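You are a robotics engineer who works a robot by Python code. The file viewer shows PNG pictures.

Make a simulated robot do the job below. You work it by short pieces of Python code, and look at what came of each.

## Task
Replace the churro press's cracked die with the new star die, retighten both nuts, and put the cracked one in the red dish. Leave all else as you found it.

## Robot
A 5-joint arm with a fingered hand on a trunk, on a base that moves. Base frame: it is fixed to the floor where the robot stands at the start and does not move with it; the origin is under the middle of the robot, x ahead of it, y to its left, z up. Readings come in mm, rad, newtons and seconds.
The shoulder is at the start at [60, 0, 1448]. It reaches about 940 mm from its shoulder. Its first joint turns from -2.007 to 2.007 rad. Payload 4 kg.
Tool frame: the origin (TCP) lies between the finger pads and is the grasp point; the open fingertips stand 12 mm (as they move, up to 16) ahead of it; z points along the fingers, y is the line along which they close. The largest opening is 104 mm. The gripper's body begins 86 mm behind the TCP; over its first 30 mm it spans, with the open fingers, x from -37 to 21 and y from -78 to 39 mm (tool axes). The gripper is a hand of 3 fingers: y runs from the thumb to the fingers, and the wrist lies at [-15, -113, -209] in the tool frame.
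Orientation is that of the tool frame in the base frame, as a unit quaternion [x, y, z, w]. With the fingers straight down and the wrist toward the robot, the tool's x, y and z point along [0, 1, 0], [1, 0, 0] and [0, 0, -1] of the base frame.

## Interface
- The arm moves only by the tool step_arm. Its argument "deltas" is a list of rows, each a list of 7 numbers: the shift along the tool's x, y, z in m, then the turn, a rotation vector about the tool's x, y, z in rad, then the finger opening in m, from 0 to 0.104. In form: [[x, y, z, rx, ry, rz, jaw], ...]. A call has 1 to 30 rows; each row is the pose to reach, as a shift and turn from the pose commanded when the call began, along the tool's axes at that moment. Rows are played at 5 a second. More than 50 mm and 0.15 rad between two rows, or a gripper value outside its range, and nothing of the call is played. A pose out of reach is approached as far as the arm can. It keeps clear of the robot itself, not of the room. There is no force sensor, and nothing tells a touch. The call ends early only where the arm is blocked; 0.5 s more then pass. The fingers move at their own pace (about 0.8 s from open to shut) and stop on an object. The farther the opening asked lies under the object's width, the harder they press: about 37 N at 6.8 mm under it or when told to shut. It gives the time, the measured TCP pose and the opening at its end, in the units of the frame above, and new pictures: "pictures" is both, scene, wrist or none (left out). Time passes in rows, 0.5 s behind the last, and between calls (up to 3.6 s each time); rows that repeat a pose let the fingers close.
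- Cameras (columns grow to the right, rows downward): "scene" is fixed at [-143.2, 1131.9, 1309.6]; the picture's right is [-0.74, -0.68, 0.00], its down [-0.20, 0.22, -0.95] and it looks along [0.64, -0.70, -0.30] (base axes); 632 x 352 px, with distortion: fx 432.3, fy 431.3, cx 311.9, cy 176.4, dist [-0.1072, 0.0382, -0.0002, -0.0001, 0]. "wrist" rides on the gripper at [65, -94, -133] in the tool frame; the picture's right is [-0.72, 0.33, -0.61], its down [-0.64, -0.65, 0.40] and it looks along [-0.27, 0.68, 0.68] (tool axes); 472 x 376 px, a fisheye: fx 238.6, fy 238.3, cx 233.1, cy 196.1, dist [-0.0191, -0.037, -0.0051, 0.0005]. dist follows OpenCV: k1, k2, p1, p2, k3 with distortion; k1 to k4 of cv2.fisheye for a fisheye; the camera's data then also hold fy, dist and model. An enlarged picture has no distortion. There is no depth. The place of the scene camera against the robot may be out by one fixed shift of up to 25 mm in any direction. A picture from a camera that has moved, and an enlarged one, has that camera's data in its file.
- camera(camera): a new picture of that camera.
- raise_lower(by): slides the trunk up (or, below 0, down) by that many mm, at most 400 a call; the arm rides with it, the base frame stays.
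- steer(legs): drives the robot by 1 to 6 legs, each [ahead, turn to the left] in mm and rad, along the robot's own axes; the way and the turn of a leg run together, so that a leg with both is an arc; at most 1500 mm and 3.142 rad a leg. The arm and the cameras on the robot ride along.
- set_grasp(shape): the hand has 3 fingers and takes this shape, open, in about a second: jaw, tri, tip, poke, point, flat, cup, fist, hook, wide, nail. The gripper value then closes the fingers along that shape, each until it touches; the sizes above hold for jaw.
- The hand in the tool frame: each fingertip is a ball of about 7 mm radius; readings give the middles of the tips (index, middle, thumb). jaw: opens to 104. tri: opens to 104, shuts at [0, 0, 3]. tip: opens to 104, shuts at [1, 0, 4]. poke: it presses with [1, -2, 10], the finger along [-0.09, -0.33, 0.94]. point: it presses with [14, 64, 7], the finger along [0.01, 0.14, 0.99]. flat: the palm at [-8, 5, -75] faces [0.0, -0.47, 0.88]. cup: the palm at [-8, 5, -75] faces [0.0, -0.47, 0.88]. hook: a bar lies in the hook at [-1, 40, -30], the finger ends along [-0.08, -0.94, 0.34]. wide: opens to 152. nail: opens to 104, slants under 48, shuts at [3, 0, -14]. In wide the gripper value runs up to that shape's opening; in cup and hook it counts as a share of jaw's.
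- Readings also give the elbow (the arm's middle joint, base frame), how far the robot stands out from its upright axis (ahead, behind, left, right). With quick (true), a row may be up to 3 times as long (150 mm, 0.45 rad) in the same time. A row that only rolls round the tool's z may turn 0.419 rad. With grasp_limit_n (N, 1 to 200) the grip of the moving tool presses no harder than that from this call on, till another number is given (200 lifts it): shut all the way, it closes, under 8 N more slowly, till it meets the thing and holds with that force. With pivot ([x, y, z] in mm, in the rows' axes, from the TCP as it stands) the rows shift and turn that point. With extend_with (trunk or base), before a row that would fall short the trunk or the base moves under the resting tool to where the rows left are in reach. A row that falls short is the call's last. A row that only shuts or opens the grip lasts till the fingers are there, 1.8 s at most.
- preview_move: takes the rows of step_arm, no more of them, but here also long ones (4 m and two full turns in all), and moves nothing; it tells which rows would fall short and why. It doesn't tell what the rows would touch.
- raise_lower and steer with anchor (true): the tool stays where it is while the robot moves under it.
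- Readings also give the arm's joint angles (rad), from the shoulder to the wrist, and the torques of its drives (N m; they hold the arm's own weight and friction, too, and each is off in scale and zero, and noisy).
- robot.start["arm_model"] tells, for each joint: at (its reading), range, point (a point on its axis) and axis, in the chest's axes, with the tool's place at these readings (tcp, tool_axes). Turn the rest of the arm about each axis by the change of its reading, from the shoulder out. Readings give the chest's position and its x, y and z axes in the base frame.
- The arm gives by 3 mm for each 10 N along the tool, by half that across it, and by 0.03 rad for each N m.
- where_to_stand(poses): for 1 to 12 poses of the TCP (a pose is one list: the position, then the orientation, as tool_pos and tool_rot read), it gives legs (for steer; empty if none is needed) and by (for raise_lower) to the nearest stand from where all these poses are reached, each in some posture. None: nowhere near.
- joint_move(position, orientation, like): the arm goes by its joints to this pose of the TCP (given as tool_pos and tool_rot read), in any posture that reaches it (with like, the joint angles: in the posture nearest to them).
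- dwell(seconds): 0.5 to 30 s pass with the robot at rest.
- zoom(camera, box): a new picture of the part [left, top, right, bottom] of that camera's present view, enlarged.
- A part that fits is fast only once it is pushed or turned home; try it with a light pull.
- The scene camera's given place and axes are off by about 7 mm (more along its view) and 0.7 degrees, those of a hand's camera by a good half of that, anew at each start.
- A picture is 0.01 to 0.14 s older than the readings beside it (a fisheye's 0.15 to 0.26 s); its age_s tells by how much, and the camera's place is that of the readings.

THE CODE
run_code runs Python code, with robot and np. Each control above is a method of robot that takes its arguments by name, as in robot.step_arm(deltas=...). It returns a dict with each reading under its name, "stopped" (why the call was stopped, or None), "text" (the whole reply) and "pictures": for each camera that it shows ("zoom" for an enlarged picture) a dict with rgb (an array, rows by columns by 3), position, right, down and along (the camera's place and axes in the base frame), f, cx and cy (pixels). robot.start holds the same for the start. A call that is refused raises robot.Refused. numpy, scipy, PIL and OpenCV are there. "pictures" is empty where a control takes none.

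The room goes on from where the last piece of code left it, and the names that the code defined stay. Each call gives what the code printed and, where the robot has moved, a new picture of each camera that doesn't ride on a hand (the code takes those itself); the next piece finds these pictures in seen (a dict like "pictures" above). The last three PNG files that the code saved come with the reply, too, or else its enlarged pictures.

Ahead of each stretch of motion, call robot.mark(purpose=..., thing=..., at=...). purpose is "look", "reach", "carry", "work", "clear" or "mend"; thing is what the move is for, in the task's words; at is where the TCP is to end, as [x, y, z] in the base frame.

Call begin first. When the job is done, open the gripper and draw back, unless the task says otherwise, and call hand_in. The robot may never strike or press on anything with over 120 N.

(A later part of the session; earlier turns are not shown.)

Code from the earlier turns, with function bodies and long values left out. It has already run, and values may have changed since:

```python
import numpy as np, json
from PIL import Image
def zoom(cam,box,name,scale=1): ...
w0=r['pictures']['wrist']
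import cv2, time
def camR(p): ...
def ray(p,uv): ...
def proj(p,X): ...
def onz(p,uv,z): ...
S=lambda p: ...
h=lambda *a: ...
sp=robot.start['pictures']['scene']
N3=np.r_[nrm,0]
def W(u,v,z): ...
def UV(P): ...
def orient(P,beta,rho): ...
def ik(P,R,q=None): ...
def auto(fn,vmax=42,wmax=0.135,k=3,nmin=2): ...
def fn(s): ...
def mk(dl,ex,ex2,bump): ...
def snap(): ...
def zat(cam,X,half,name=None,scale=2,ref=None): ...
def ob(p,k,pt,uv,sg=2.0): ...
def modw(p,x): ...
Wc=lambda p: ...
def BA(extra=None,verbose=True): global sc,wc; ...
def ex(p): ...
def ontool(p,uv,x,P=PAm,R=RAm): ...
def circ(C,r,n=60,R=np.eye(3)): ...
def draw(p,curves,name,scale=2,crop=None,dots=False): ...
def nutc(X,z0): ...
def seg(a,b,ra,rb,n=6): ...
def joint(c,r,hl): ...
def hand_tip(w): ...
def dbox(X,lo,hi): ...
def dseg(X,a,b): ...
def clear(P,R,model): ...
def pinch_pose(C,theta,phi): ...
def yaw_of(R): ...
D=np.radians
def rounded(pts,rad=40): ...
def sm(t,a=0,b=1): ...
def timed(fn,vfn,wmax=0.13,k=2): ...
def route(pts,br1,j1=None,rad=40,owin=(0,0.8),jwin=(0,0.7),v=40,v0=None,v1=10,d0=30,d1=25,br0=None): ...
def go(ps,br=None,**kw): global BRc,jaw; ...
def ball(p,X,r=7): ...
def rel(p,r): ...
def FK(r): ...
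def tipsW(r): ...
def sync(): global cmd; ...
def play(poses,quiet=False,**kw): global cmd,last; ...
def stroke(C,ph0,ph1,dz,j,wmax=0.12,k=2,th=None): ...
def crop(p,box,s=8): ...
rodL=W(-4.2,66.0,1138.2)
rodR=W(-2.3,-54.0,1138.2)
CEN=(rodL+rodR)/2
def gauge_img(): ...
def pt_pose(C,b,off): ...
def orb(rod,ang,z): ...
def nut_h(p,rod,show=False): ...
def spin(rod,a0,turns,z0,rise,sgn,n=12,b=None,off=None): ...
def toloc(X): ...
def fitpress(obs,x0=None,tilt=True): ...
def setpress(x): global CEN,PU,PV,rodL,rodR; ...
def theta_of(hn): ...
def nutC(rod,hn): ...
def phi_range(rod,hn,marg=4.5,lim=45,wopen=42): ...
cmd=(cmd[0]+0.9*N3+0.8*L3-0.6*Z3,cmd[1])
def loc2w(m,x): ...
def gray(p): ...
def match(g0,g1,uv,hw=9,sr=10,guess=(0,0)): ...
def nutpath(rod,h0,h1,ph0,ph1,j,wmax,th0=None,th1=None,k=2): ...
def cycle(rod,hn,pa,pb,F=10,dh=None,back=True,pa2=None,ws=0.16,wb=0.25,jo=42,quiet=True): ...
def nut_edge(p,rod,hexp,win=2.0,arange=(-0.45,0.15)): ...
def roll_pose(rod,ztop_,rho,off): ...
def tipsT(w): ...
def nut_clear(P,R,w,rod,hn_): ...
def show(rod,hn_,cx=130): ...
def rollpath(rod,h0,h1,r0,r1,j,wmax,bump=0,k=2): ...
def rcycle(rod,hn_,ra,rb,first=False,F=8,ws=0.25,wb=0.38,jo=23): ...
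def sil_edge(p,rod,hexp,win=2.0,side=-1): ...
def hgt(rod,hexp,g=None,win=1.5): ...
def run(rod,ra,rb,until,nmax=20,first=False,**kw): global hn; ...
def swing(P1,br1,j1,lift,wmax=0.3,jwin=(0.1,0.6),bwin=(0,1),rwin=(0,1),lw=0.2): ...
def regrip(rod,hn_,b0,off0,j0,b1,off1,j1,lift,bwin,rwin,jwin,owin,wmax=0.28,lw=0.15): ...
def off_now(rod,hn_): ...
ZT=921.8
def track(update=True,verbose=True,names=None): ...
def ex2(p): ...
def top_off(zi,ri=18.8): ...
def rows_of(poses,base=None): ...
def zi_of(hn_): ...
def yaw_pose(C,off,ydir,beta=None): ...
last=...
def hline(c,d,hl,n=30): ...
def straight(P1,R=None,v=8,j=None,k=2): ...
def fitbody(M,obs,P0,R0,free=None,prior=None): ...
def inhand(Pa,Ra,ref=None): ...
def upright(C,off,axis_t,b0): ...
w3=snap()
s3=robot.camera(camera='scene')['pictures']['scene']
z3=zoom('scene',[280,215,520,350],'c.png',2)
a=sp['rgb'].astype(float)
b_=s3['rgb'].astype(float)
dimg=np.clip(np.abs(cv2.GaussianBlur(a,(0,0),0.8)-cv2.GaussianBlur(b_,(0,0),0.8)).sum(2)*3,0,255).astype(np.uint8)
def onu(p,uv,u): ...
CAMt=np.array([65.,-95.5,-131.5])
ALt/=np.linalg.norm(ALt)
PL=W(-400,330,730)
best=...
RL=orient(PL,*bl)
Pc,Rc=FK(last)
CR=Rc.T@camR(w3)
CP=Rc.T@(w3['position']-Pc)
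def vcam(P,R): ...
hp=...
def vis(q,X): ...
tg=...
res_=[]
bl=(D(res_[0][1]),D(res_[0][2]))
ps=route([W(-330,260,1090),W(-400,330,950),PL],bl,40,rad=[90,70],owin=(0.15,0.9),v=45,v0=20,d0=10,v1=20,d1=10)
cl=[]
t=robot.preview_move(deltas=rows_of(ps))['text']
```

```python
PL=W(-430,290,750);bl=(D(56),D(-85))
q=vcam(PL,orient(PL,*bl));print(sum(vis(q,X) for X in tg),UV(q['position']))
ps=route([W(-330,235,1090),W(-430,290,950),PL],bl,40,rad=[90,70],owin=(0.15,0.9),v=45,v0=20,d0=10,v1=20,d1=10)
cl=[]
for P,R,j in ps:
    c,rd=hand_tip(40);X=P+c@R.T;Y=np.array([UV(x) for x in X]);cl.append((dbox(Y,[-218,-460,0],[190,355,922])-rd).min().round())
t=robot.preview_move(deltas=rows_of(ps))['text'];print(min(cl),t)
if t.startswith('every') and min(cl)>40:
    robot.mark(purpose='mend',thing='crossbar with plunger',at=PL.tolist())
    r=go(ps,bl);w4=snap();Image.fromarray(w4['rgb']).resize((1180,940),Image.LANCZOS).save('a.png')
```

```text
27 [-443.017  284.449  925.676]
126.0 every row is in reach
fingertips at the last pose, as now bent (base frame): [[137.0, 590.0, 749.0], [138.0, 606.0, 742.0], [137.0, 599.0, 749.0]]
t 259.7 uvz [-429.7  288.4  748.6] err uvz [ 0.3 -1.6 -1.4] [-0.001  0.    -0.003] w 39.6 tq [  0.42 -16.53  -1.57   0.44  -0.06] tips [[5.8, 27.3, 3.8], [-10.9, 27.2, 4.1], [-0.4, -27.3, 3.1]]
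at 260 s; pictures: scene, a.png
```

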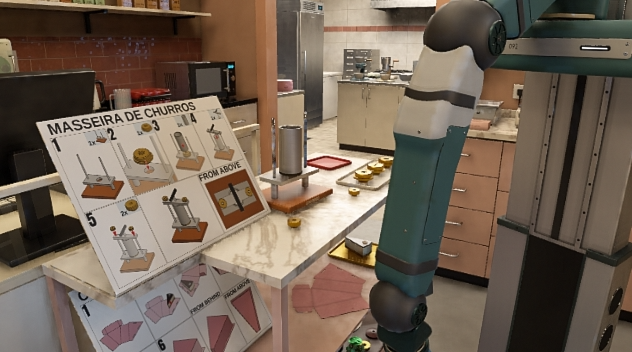

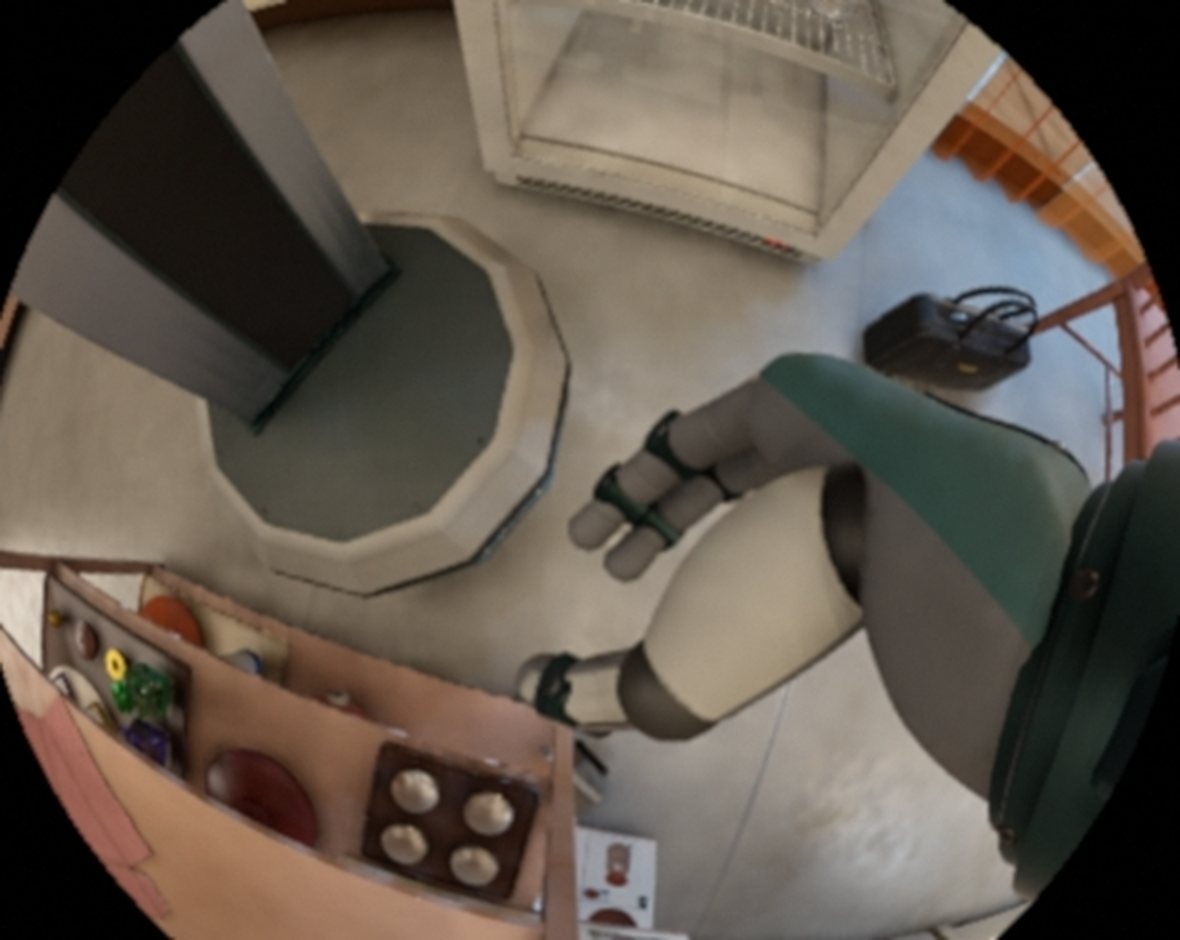

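```python
z7=zoom('wrist',[195,268,275,348],'a.png',2)
z8=zoom('wrist',[20,210,220,370],'b.png',2)
```

```text
at 260 s; pictures: a.png, b.png
```

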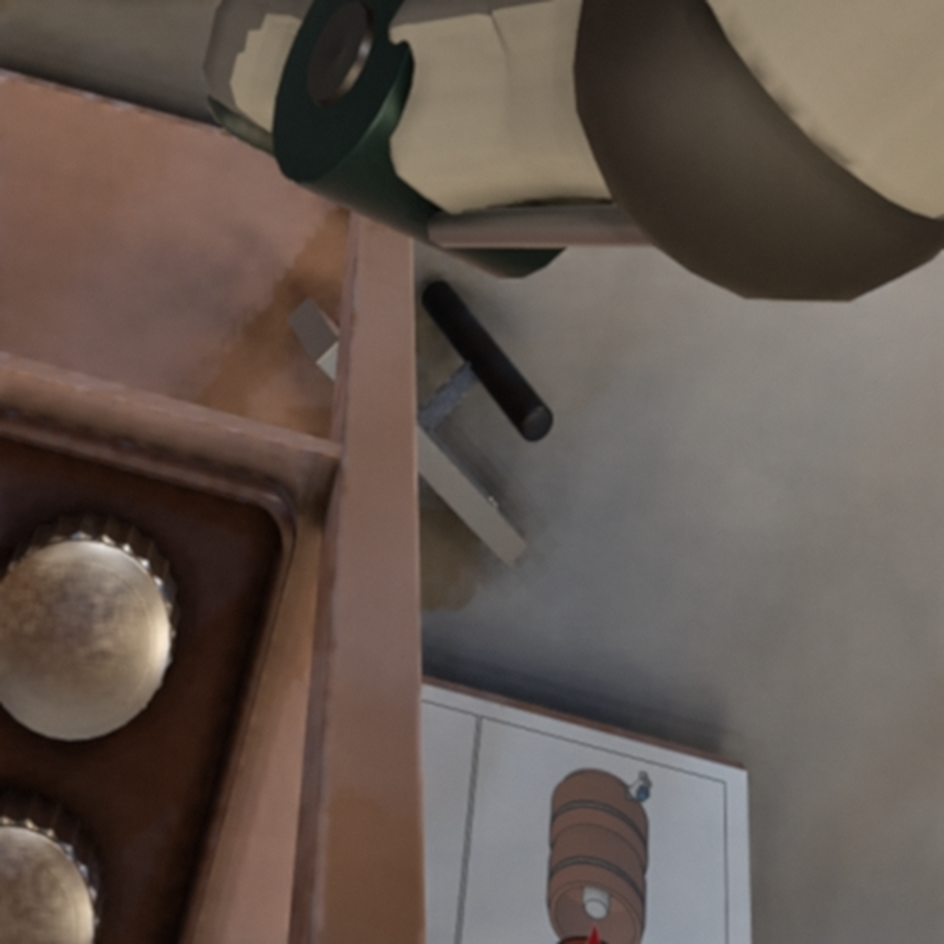

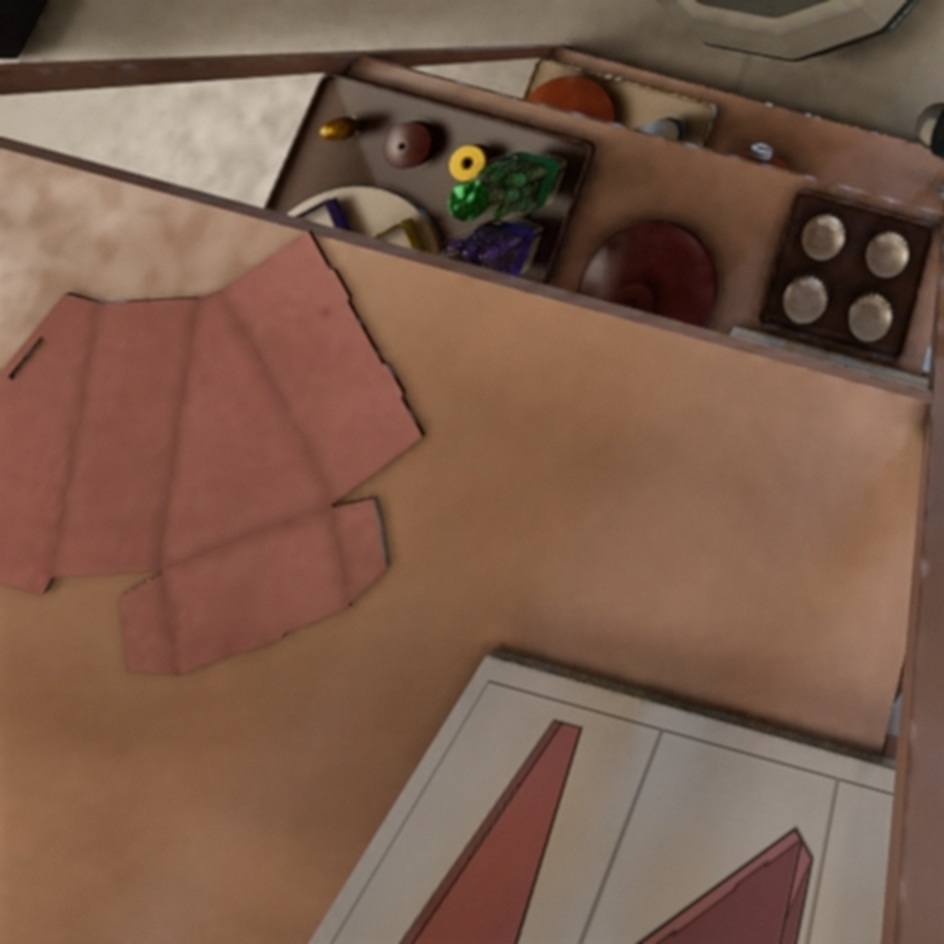

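```python
for nm,uv,z in [('h1',(437,293),10),('h2',(537,424),60),('bar end',(515,550),10),('bar end2',(310,325),70),('board corner',(748,768),45),('board edge',(425,682),45)]: print(nm,UV(onz(Wc(z7),h(*uv),z)).round())
for nm,uv in [('bag',(866,362)),('bag2',(985,392)),('fridge',(805,262)),('fridge0',(497,182))]: print(nm,UV(onz(Wc(w4),np.array(uv)/2.5,0)).round())
BARC=np.r_[CEN[:2],1108.2]
OFFJ=np.array([-2.0,-1.0,3.4])
def down_pose(C,off=None,b=(0,0)): return pt_pose(C,b,OFFJ if off is None else off)
Pg,Rg=down_pose(BARC-[0,0,22])
Ph=Pg+[0,0,75]
ps=route([W(-430,290,960),W(-330,200,1170),W(-110,30,1185),Ph],(0,0),82,rad=[70,110,70],owin=(0.1,0.7),v=45,v0=20,d0=10,v1=15,d1=10)
cl=[]
for P,R,j in ps:
    c,rd=hand_tip(82);X=P+c@R.T;Y=np.array([UV(x) for x in X]);cl.append(((dbox(Y,[-218,-460,0],[190,355,922])-rd).min().round(),(dseg(X,rodL,rodL-[0,0,140])-rd-4).min().round(),clear(P,R,hand_tip(82))[3]))
t=robot.preview_move(deltas=rows_of(ps))['text'];print(len(ps),np.min(cl,0),t)
if t.startswith('every'):
    robot.mark(purpose='reach',thing='barrel',at=Pg.tolist())
    r=go(ps,(0,0))
```

```text
h1 [-170.  374.   10.]
h2 [-148.  421.   60.]
bar end [-80. 433.  10.]
bar end2 [-163.  323.   70.]
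board corner [-40. 538.  45.]
board edge [-37. 406.  45.]
bag [-924.  703.    0.]
bag2 [-972.  999.    0.]
fridge [-1085.   555.     0.]
fridge0 [-1076.   -42.     0.]
Traceback (most recent call last):
  File "code85", line 13, in <module>
    t=robot.preview_move(deltas=rows_of(ps))['text'];print(len(ps),np.min(cl,0),t)
      ~~~~~~~~~~~~~~~~~~^^^^^^^^^^^^^^^^^^^^
Refused: the rows must be a list of 1 to 30 entries
at 260 s; pictures: none, as the robot has not moved
```

```python
T1=zat('wrist',BARC,60);draw(Wc(T1),[circ(BARC,29),circ(BARC,25.5),np.vstack([circ(rodL,3,12),circ(rodR,3,12)])],'a.png')
T2=zoom('scene',[240,105,345,164],'c.png',2);draw(S(T2),[circ(BARC,29),circ(BARC,25.5),np.vstack([circ(rodL,3,12),circ(rodR,3,12)])],'b.png');track()
```

```text
press moved [ 0.03 -0.03 -0.02] now [-12.   15.2] -6.03 n 7 rms 0.17
at 260 s; pictures: a.png, c.png, b.png
```

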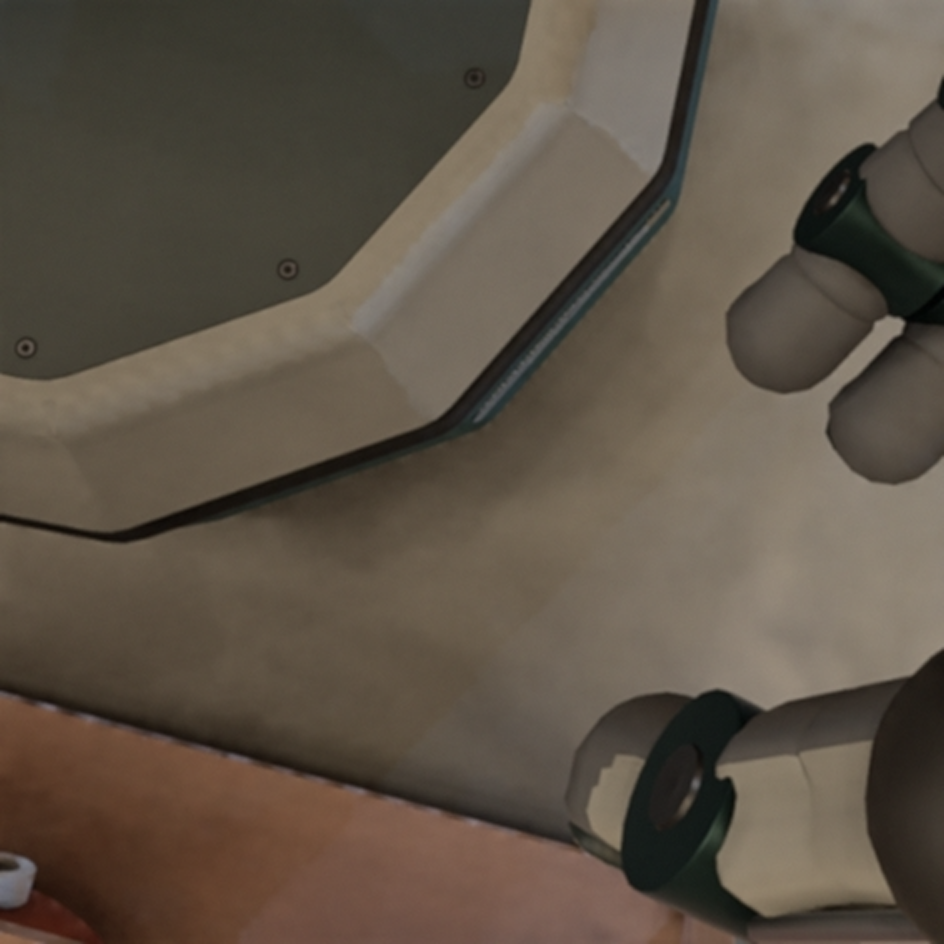

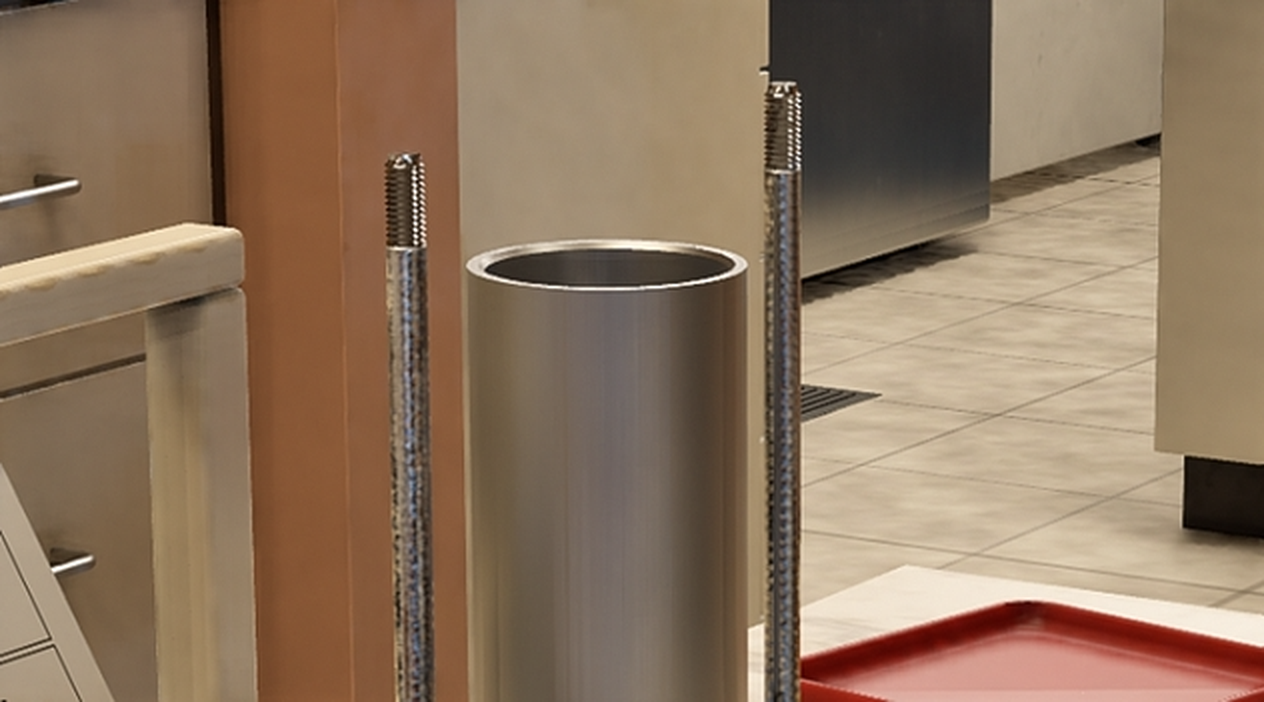

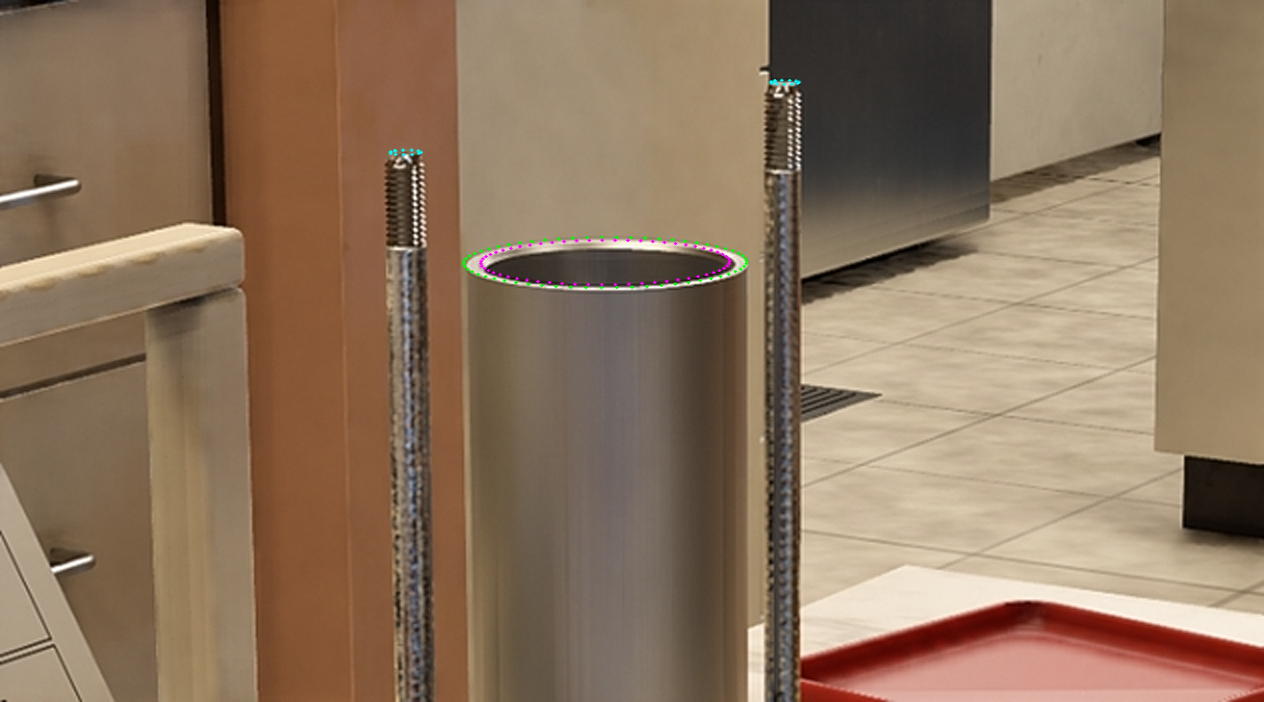

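```python
def pre_ok(ps,verbose=True):
    idx=np.unique(np.linspace(0,len(ps)-1,min(30,len(ps))).round().astype(int))
    t=robot.preview_move(deltas=rows_of([ps[i] for i in idx]))['text']
    ok=t.startswith('every')
    if not ok: print(t)
    return ok
def hand_jaw(w):
    s=[]
    for x0,x1 in ((6,9),(-11,-17)):
        it=(x0,w/2+7,3.8);iD=(x0+(x1-x0)*.2,w/2*0.9+17,-11.3);iP=(x0+(x1-x0)*.5,26+w*0.31,-33);iM=(x1,30,-79)
        s+=seg(it,iD,7,7)+seg(iD,iP,7.5,8)+seg(iP,iM,8.5,10)+joint(iD,7.5,8.5)+joint(iP,8.5,9)+[(np.array([x0,w/2+10,10.5]),1.2)]
    tt=(0,-w/2-7.6,2.9);tI=(0,-w/2*0.9-18,-17.4);tM=(0,-29-w*.25,-52);tB=(0,-40,-85)
    s+=seg(tt,tI,7.5,8)+seg(tI,tM,9,11)+seg(tM,tB,12,20)+joint(tI,8.5,9)+[(np.array([0,-w/2-12,10.5]),1.2)]
    s+=seg((-6,20,-92),(-12,-60,-135),24,38)+seg((-12,-60,-135),(-15,-113,-209),42,52)+seg((10,-90,-150),(65,-100,-140),12,24)
    return np.array([a for a,b in s]),np.array([b for a,b in s])
def room(P,R,j,extra=()):
    c,rd=hand_jaw(j);X=P+c@R.T;Y=np.array([UV(x) for x in X])
    rods=min((dseg(X,q,q-[0,0,145])-rd-4).min() for q in (rodL,rodR))
    o=[(dbox(Y,[-218,-460,0],[190,355,922])-rd).min(),rods,clear(P,R,(c,rd))[3]]
    for a_,b_,r_ in extra: o.append((dseg(X,a_,b_)-rd-r_).min())
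    return np.round(o,1)
ps=route([W(-430,290,960),W(-330,200,1170),W(-110,25,1185),Pg+[0,0,85],Pg],(0,0),82,rad=[70,110,70,45],owin=(0.08,0.65),v=47,v0=25,d0=10,v1=10,d1=15)
print(len(ps),np.min([room(*p) for p in ps],0))
if pre_ok(ps):
    robot.mark(purpose='reach',thing='barrel',at=Pg.tolist())
    r=go(ps,(0,0))
    T1=zat('wrist',BARC-[0,0,10],65);draw(Wc(T1),[circ(BARC,29),circ(BARC,25.5),np.vstack([circ(rodL,3,12),circ(rodR,3,12)])],'a.png')
    T2=zoom('scene',[240,105,345,164],'b.png',2)
```

```text
34 [155.9  45.4  93.7]
would fall short: row 15, 16, 17, 18, 19, 20, 21, 22 (row 15: joint 3 at its end (1 is at the shoulder); short by 6.0 mm and 0.035 rad; another posture of the arm reaches the last pose; with extend_with the robot looks for a place from which the rows are in reach)
fingertips at the last pose, as now bent (base frame): [[628.0, 427.0, 1086.0], [632.0, 410.0, 1085.0], [577.0, 409.0, 1086.0]]
at 260 s; pictures: scene
```

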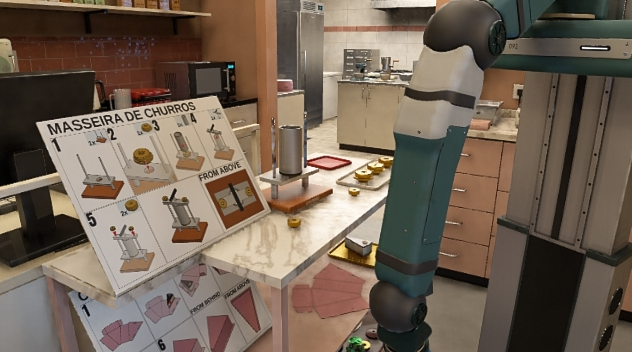

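```python
ps=route([W(-415,295,985),W(-215,200,1085),W(-110,28,1150),Pg+[0,0,70],Pg],(0,0),82,rad=[90,90,60,40],owin=(0.08,0.8),v=47,v0=25,d0=10,v1=10,d1=15)
c_=np.min([room(*p,extra=[(BARC-[0,0,100],BARC-[0,0,26],29)]) for p in ps],0);print(len(ps),c_)
print([(UV(p[0]).round().tolist()) for p in ps[-10:]])
if pre_ok(ps) and c_.min()>4:
    robot.mark(purpose='reach',thing='barrel',at=Pg.tolist())
    r=go(ps,(0,0))
    T1=zat('wrist',BARC-[0,0,10],65);draw(Wc(T1),[circ(BARC,29),circ(BARC,25.5),np.vstack([circ(rodL,3,12),circ(rodR,3,12)])],'a.png')
    T2=zoom('scene',[240,105,345,164],'b.png',2)
```

```text
32 [108.4  36.7  93.7  11.4]
[[-161.0, 111.0, 1119.0], [-144.0, 83.0, 1129.0], [-118.0, 49.0, 1142.0], [-79.0, 26.0, 1152.0], [-34.0, 20.0, 1155.0], [-13.0, 17.0, 1135.0], [-11.0, 17.0, 1116.0], [-11.0, 17.0, 1104.0], [-11.0, 17.0, 1095.0], [-11.0, 17.0, 1090.0]]
t 266.7 uvz [ -10.5   16.5 1088.2] err uvz [ 0.5 -0.7 -1.4] [-0.003 -0.     0.003] w 79.3 tq [  0.67 -17.4   -3.59  -0.98   0.  ] tips [[5.8, 48.8, 3.7], [-10.3, 47.1, 4.5], [0.2, -50.0, 3.2]]
at 267 s; pictures: scene, a.png, b.png
```

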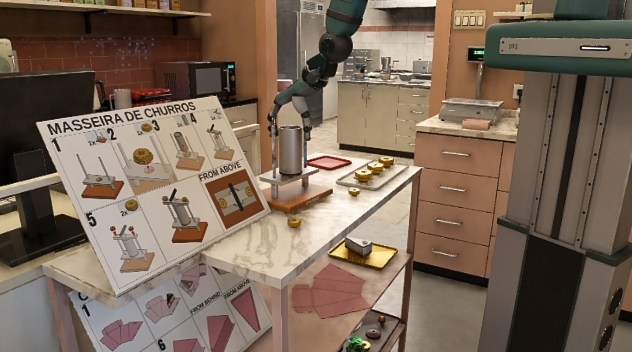

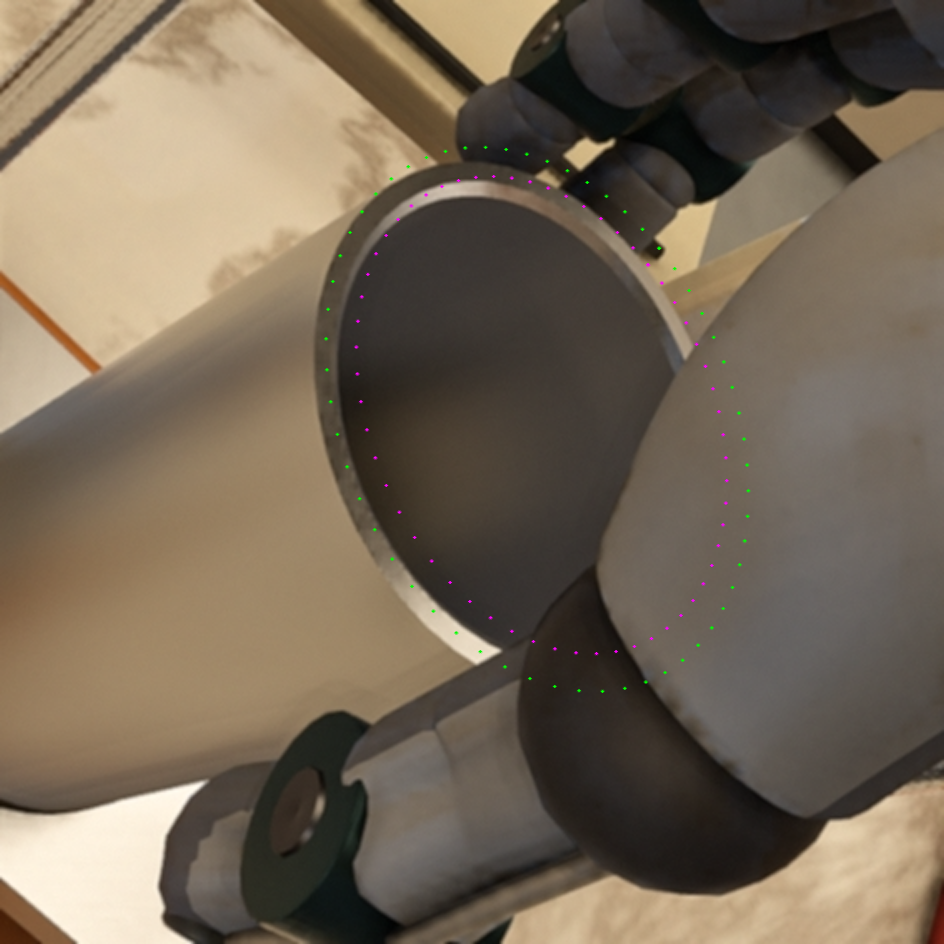

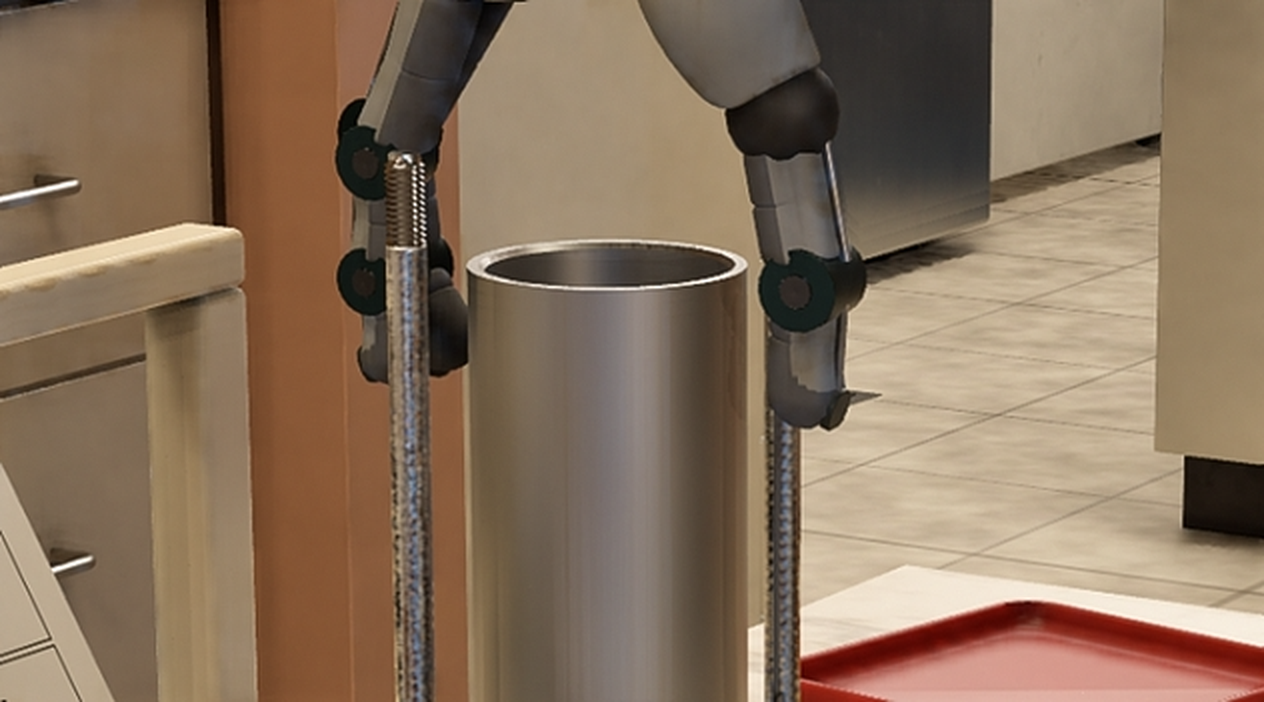

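```python
r=go([(Pg,Rg,45)],grasp_limit_n=28)
GRIP_B=(Pg.copy(),Rg.copy())
TB0=zoom('scene',[225,110,355,190],'c.png',2)
SPB=W(-140,40,ZT)
robot.mark(purpose='carry',thing='barrel',at=(SPB+[0,0,94]).tolist())
r=go(straight(Pg+[0,0,24],v=7))
TB1=zoom('scene',[225,110,355,190],'b.png',2);TB2=zat('wrist',BARC-[0,0,40],85,'a.png');track()
```

```text
t 268.0 uvz [ -10.5   17.9 1088.3] err uvz [ 0.4  0.7 -1.3] [-0.002  0.     0.004] w 46.7 tq [  1.26 -17.74  -4.12  -1.04   0.  ] tips [[6.3, 31.6, 3.8], [-11.3, 31.0, 4.1], [-0.5, -31.6, 3.1]]
t 269.5 uvz [  -9.8   16.5 1113.4] err uvz [ 1.2 -0.7 -0.2] [-0.003 -0.001  0.003] w 47.1 tq [  0.82 -18.82  -5.31  -1.61   0.04] tips [[6.3, 31.6, 3.8], [-10.2, 32.8, 4.3], [-0.3, -32.9, 2.0]]
press moved [-0.14  0.2   0.03] now [-12.1  15.4] -5.99 n 7 rms 0.21
at 270 s; pictures: scene, c.png, b.png, a.png
```

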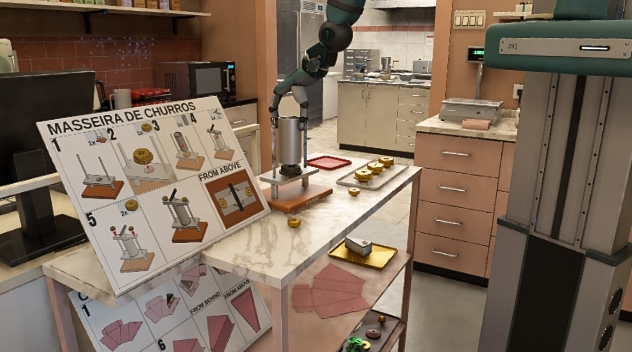

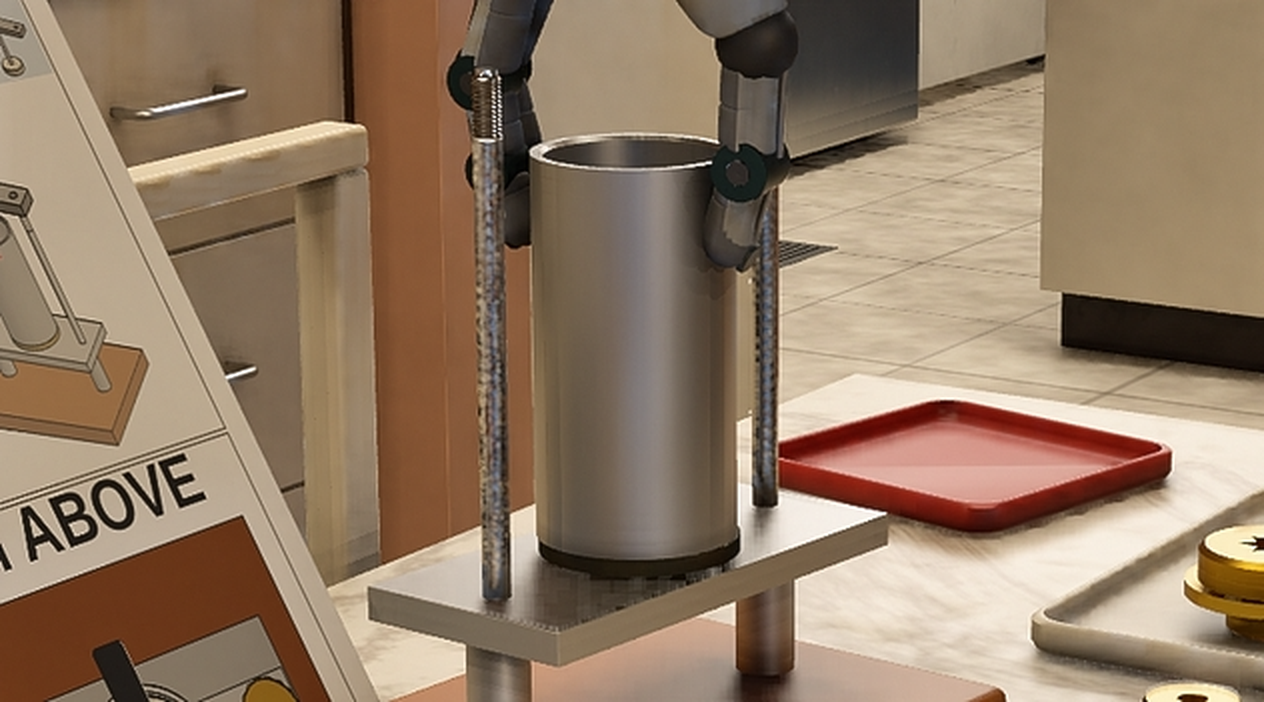

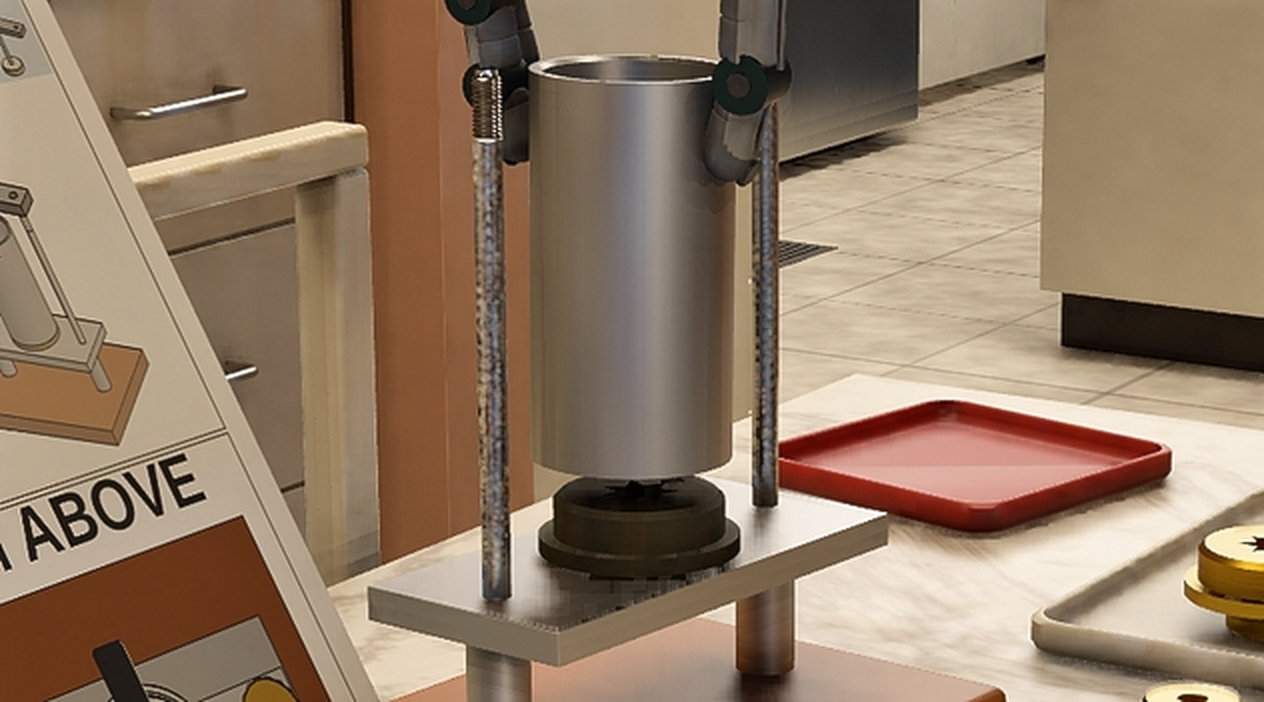

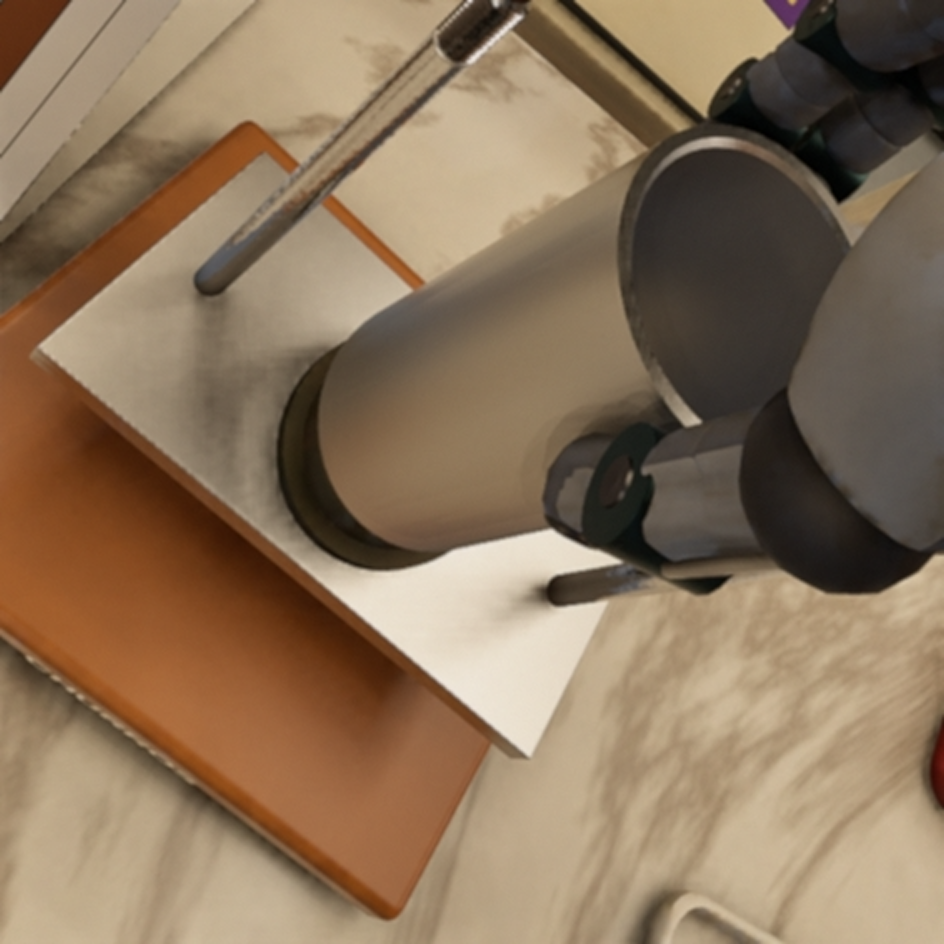

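```python
Pd,Rd=down_pose(SPB+[0,0,111.4-22+0.2])
ps=route([np.r_[Pd[:2],cmd[0][2]],Pd],(0,0),rad=65,v=28,v0=12,d0=8,v1=6,d1=12)
print([(UV(p[0]+p[1]@OFFJ)-[0,0,89.4]).round().tolist() for p in ps])
r=go(ps+[(Pd,Rd,45)],(0,0))
TB3=zat('scene',SPB+[0,0,60],65,'b.png');TB4=zat('wrist',SPB+[0,0,60],85,'a.png')
```

```text
[[-18.0, 16.0, 1021.0], [-31.0, 19.0, 1021.0], [-52.0, 23.0, 1021.0], [-78.0, 28.0, 1021.0], [-104.0, 33.0, 1017.0], [-126.0, 37.0, 1003.0], [-137.0, 39.0, 980.0], [-140.0, 40.0, 958.0], [-140.0, 40.0, 945.0], [-140.0, 40.0, 936.0], [-140.0, 40.0, 931.0], [-140.0, 40.0, 925.0], [-140.0, 40.0, 922.0]]
t 272.5 uvz [-138.6   42.3 1015.8] err uvz [0.6 0.2 1. ] [ 0.     0.003 -0.002] w 48.2 tq [  0.83 -17.33  -0.87  -1.52   0.03] tips [[6.7, 32.0, 4.0], [-10.2, 32.8, 4.3], [-0.3, -32.9, 2.0]]
at 273 s; pictures: scene, b.png, a.png
```

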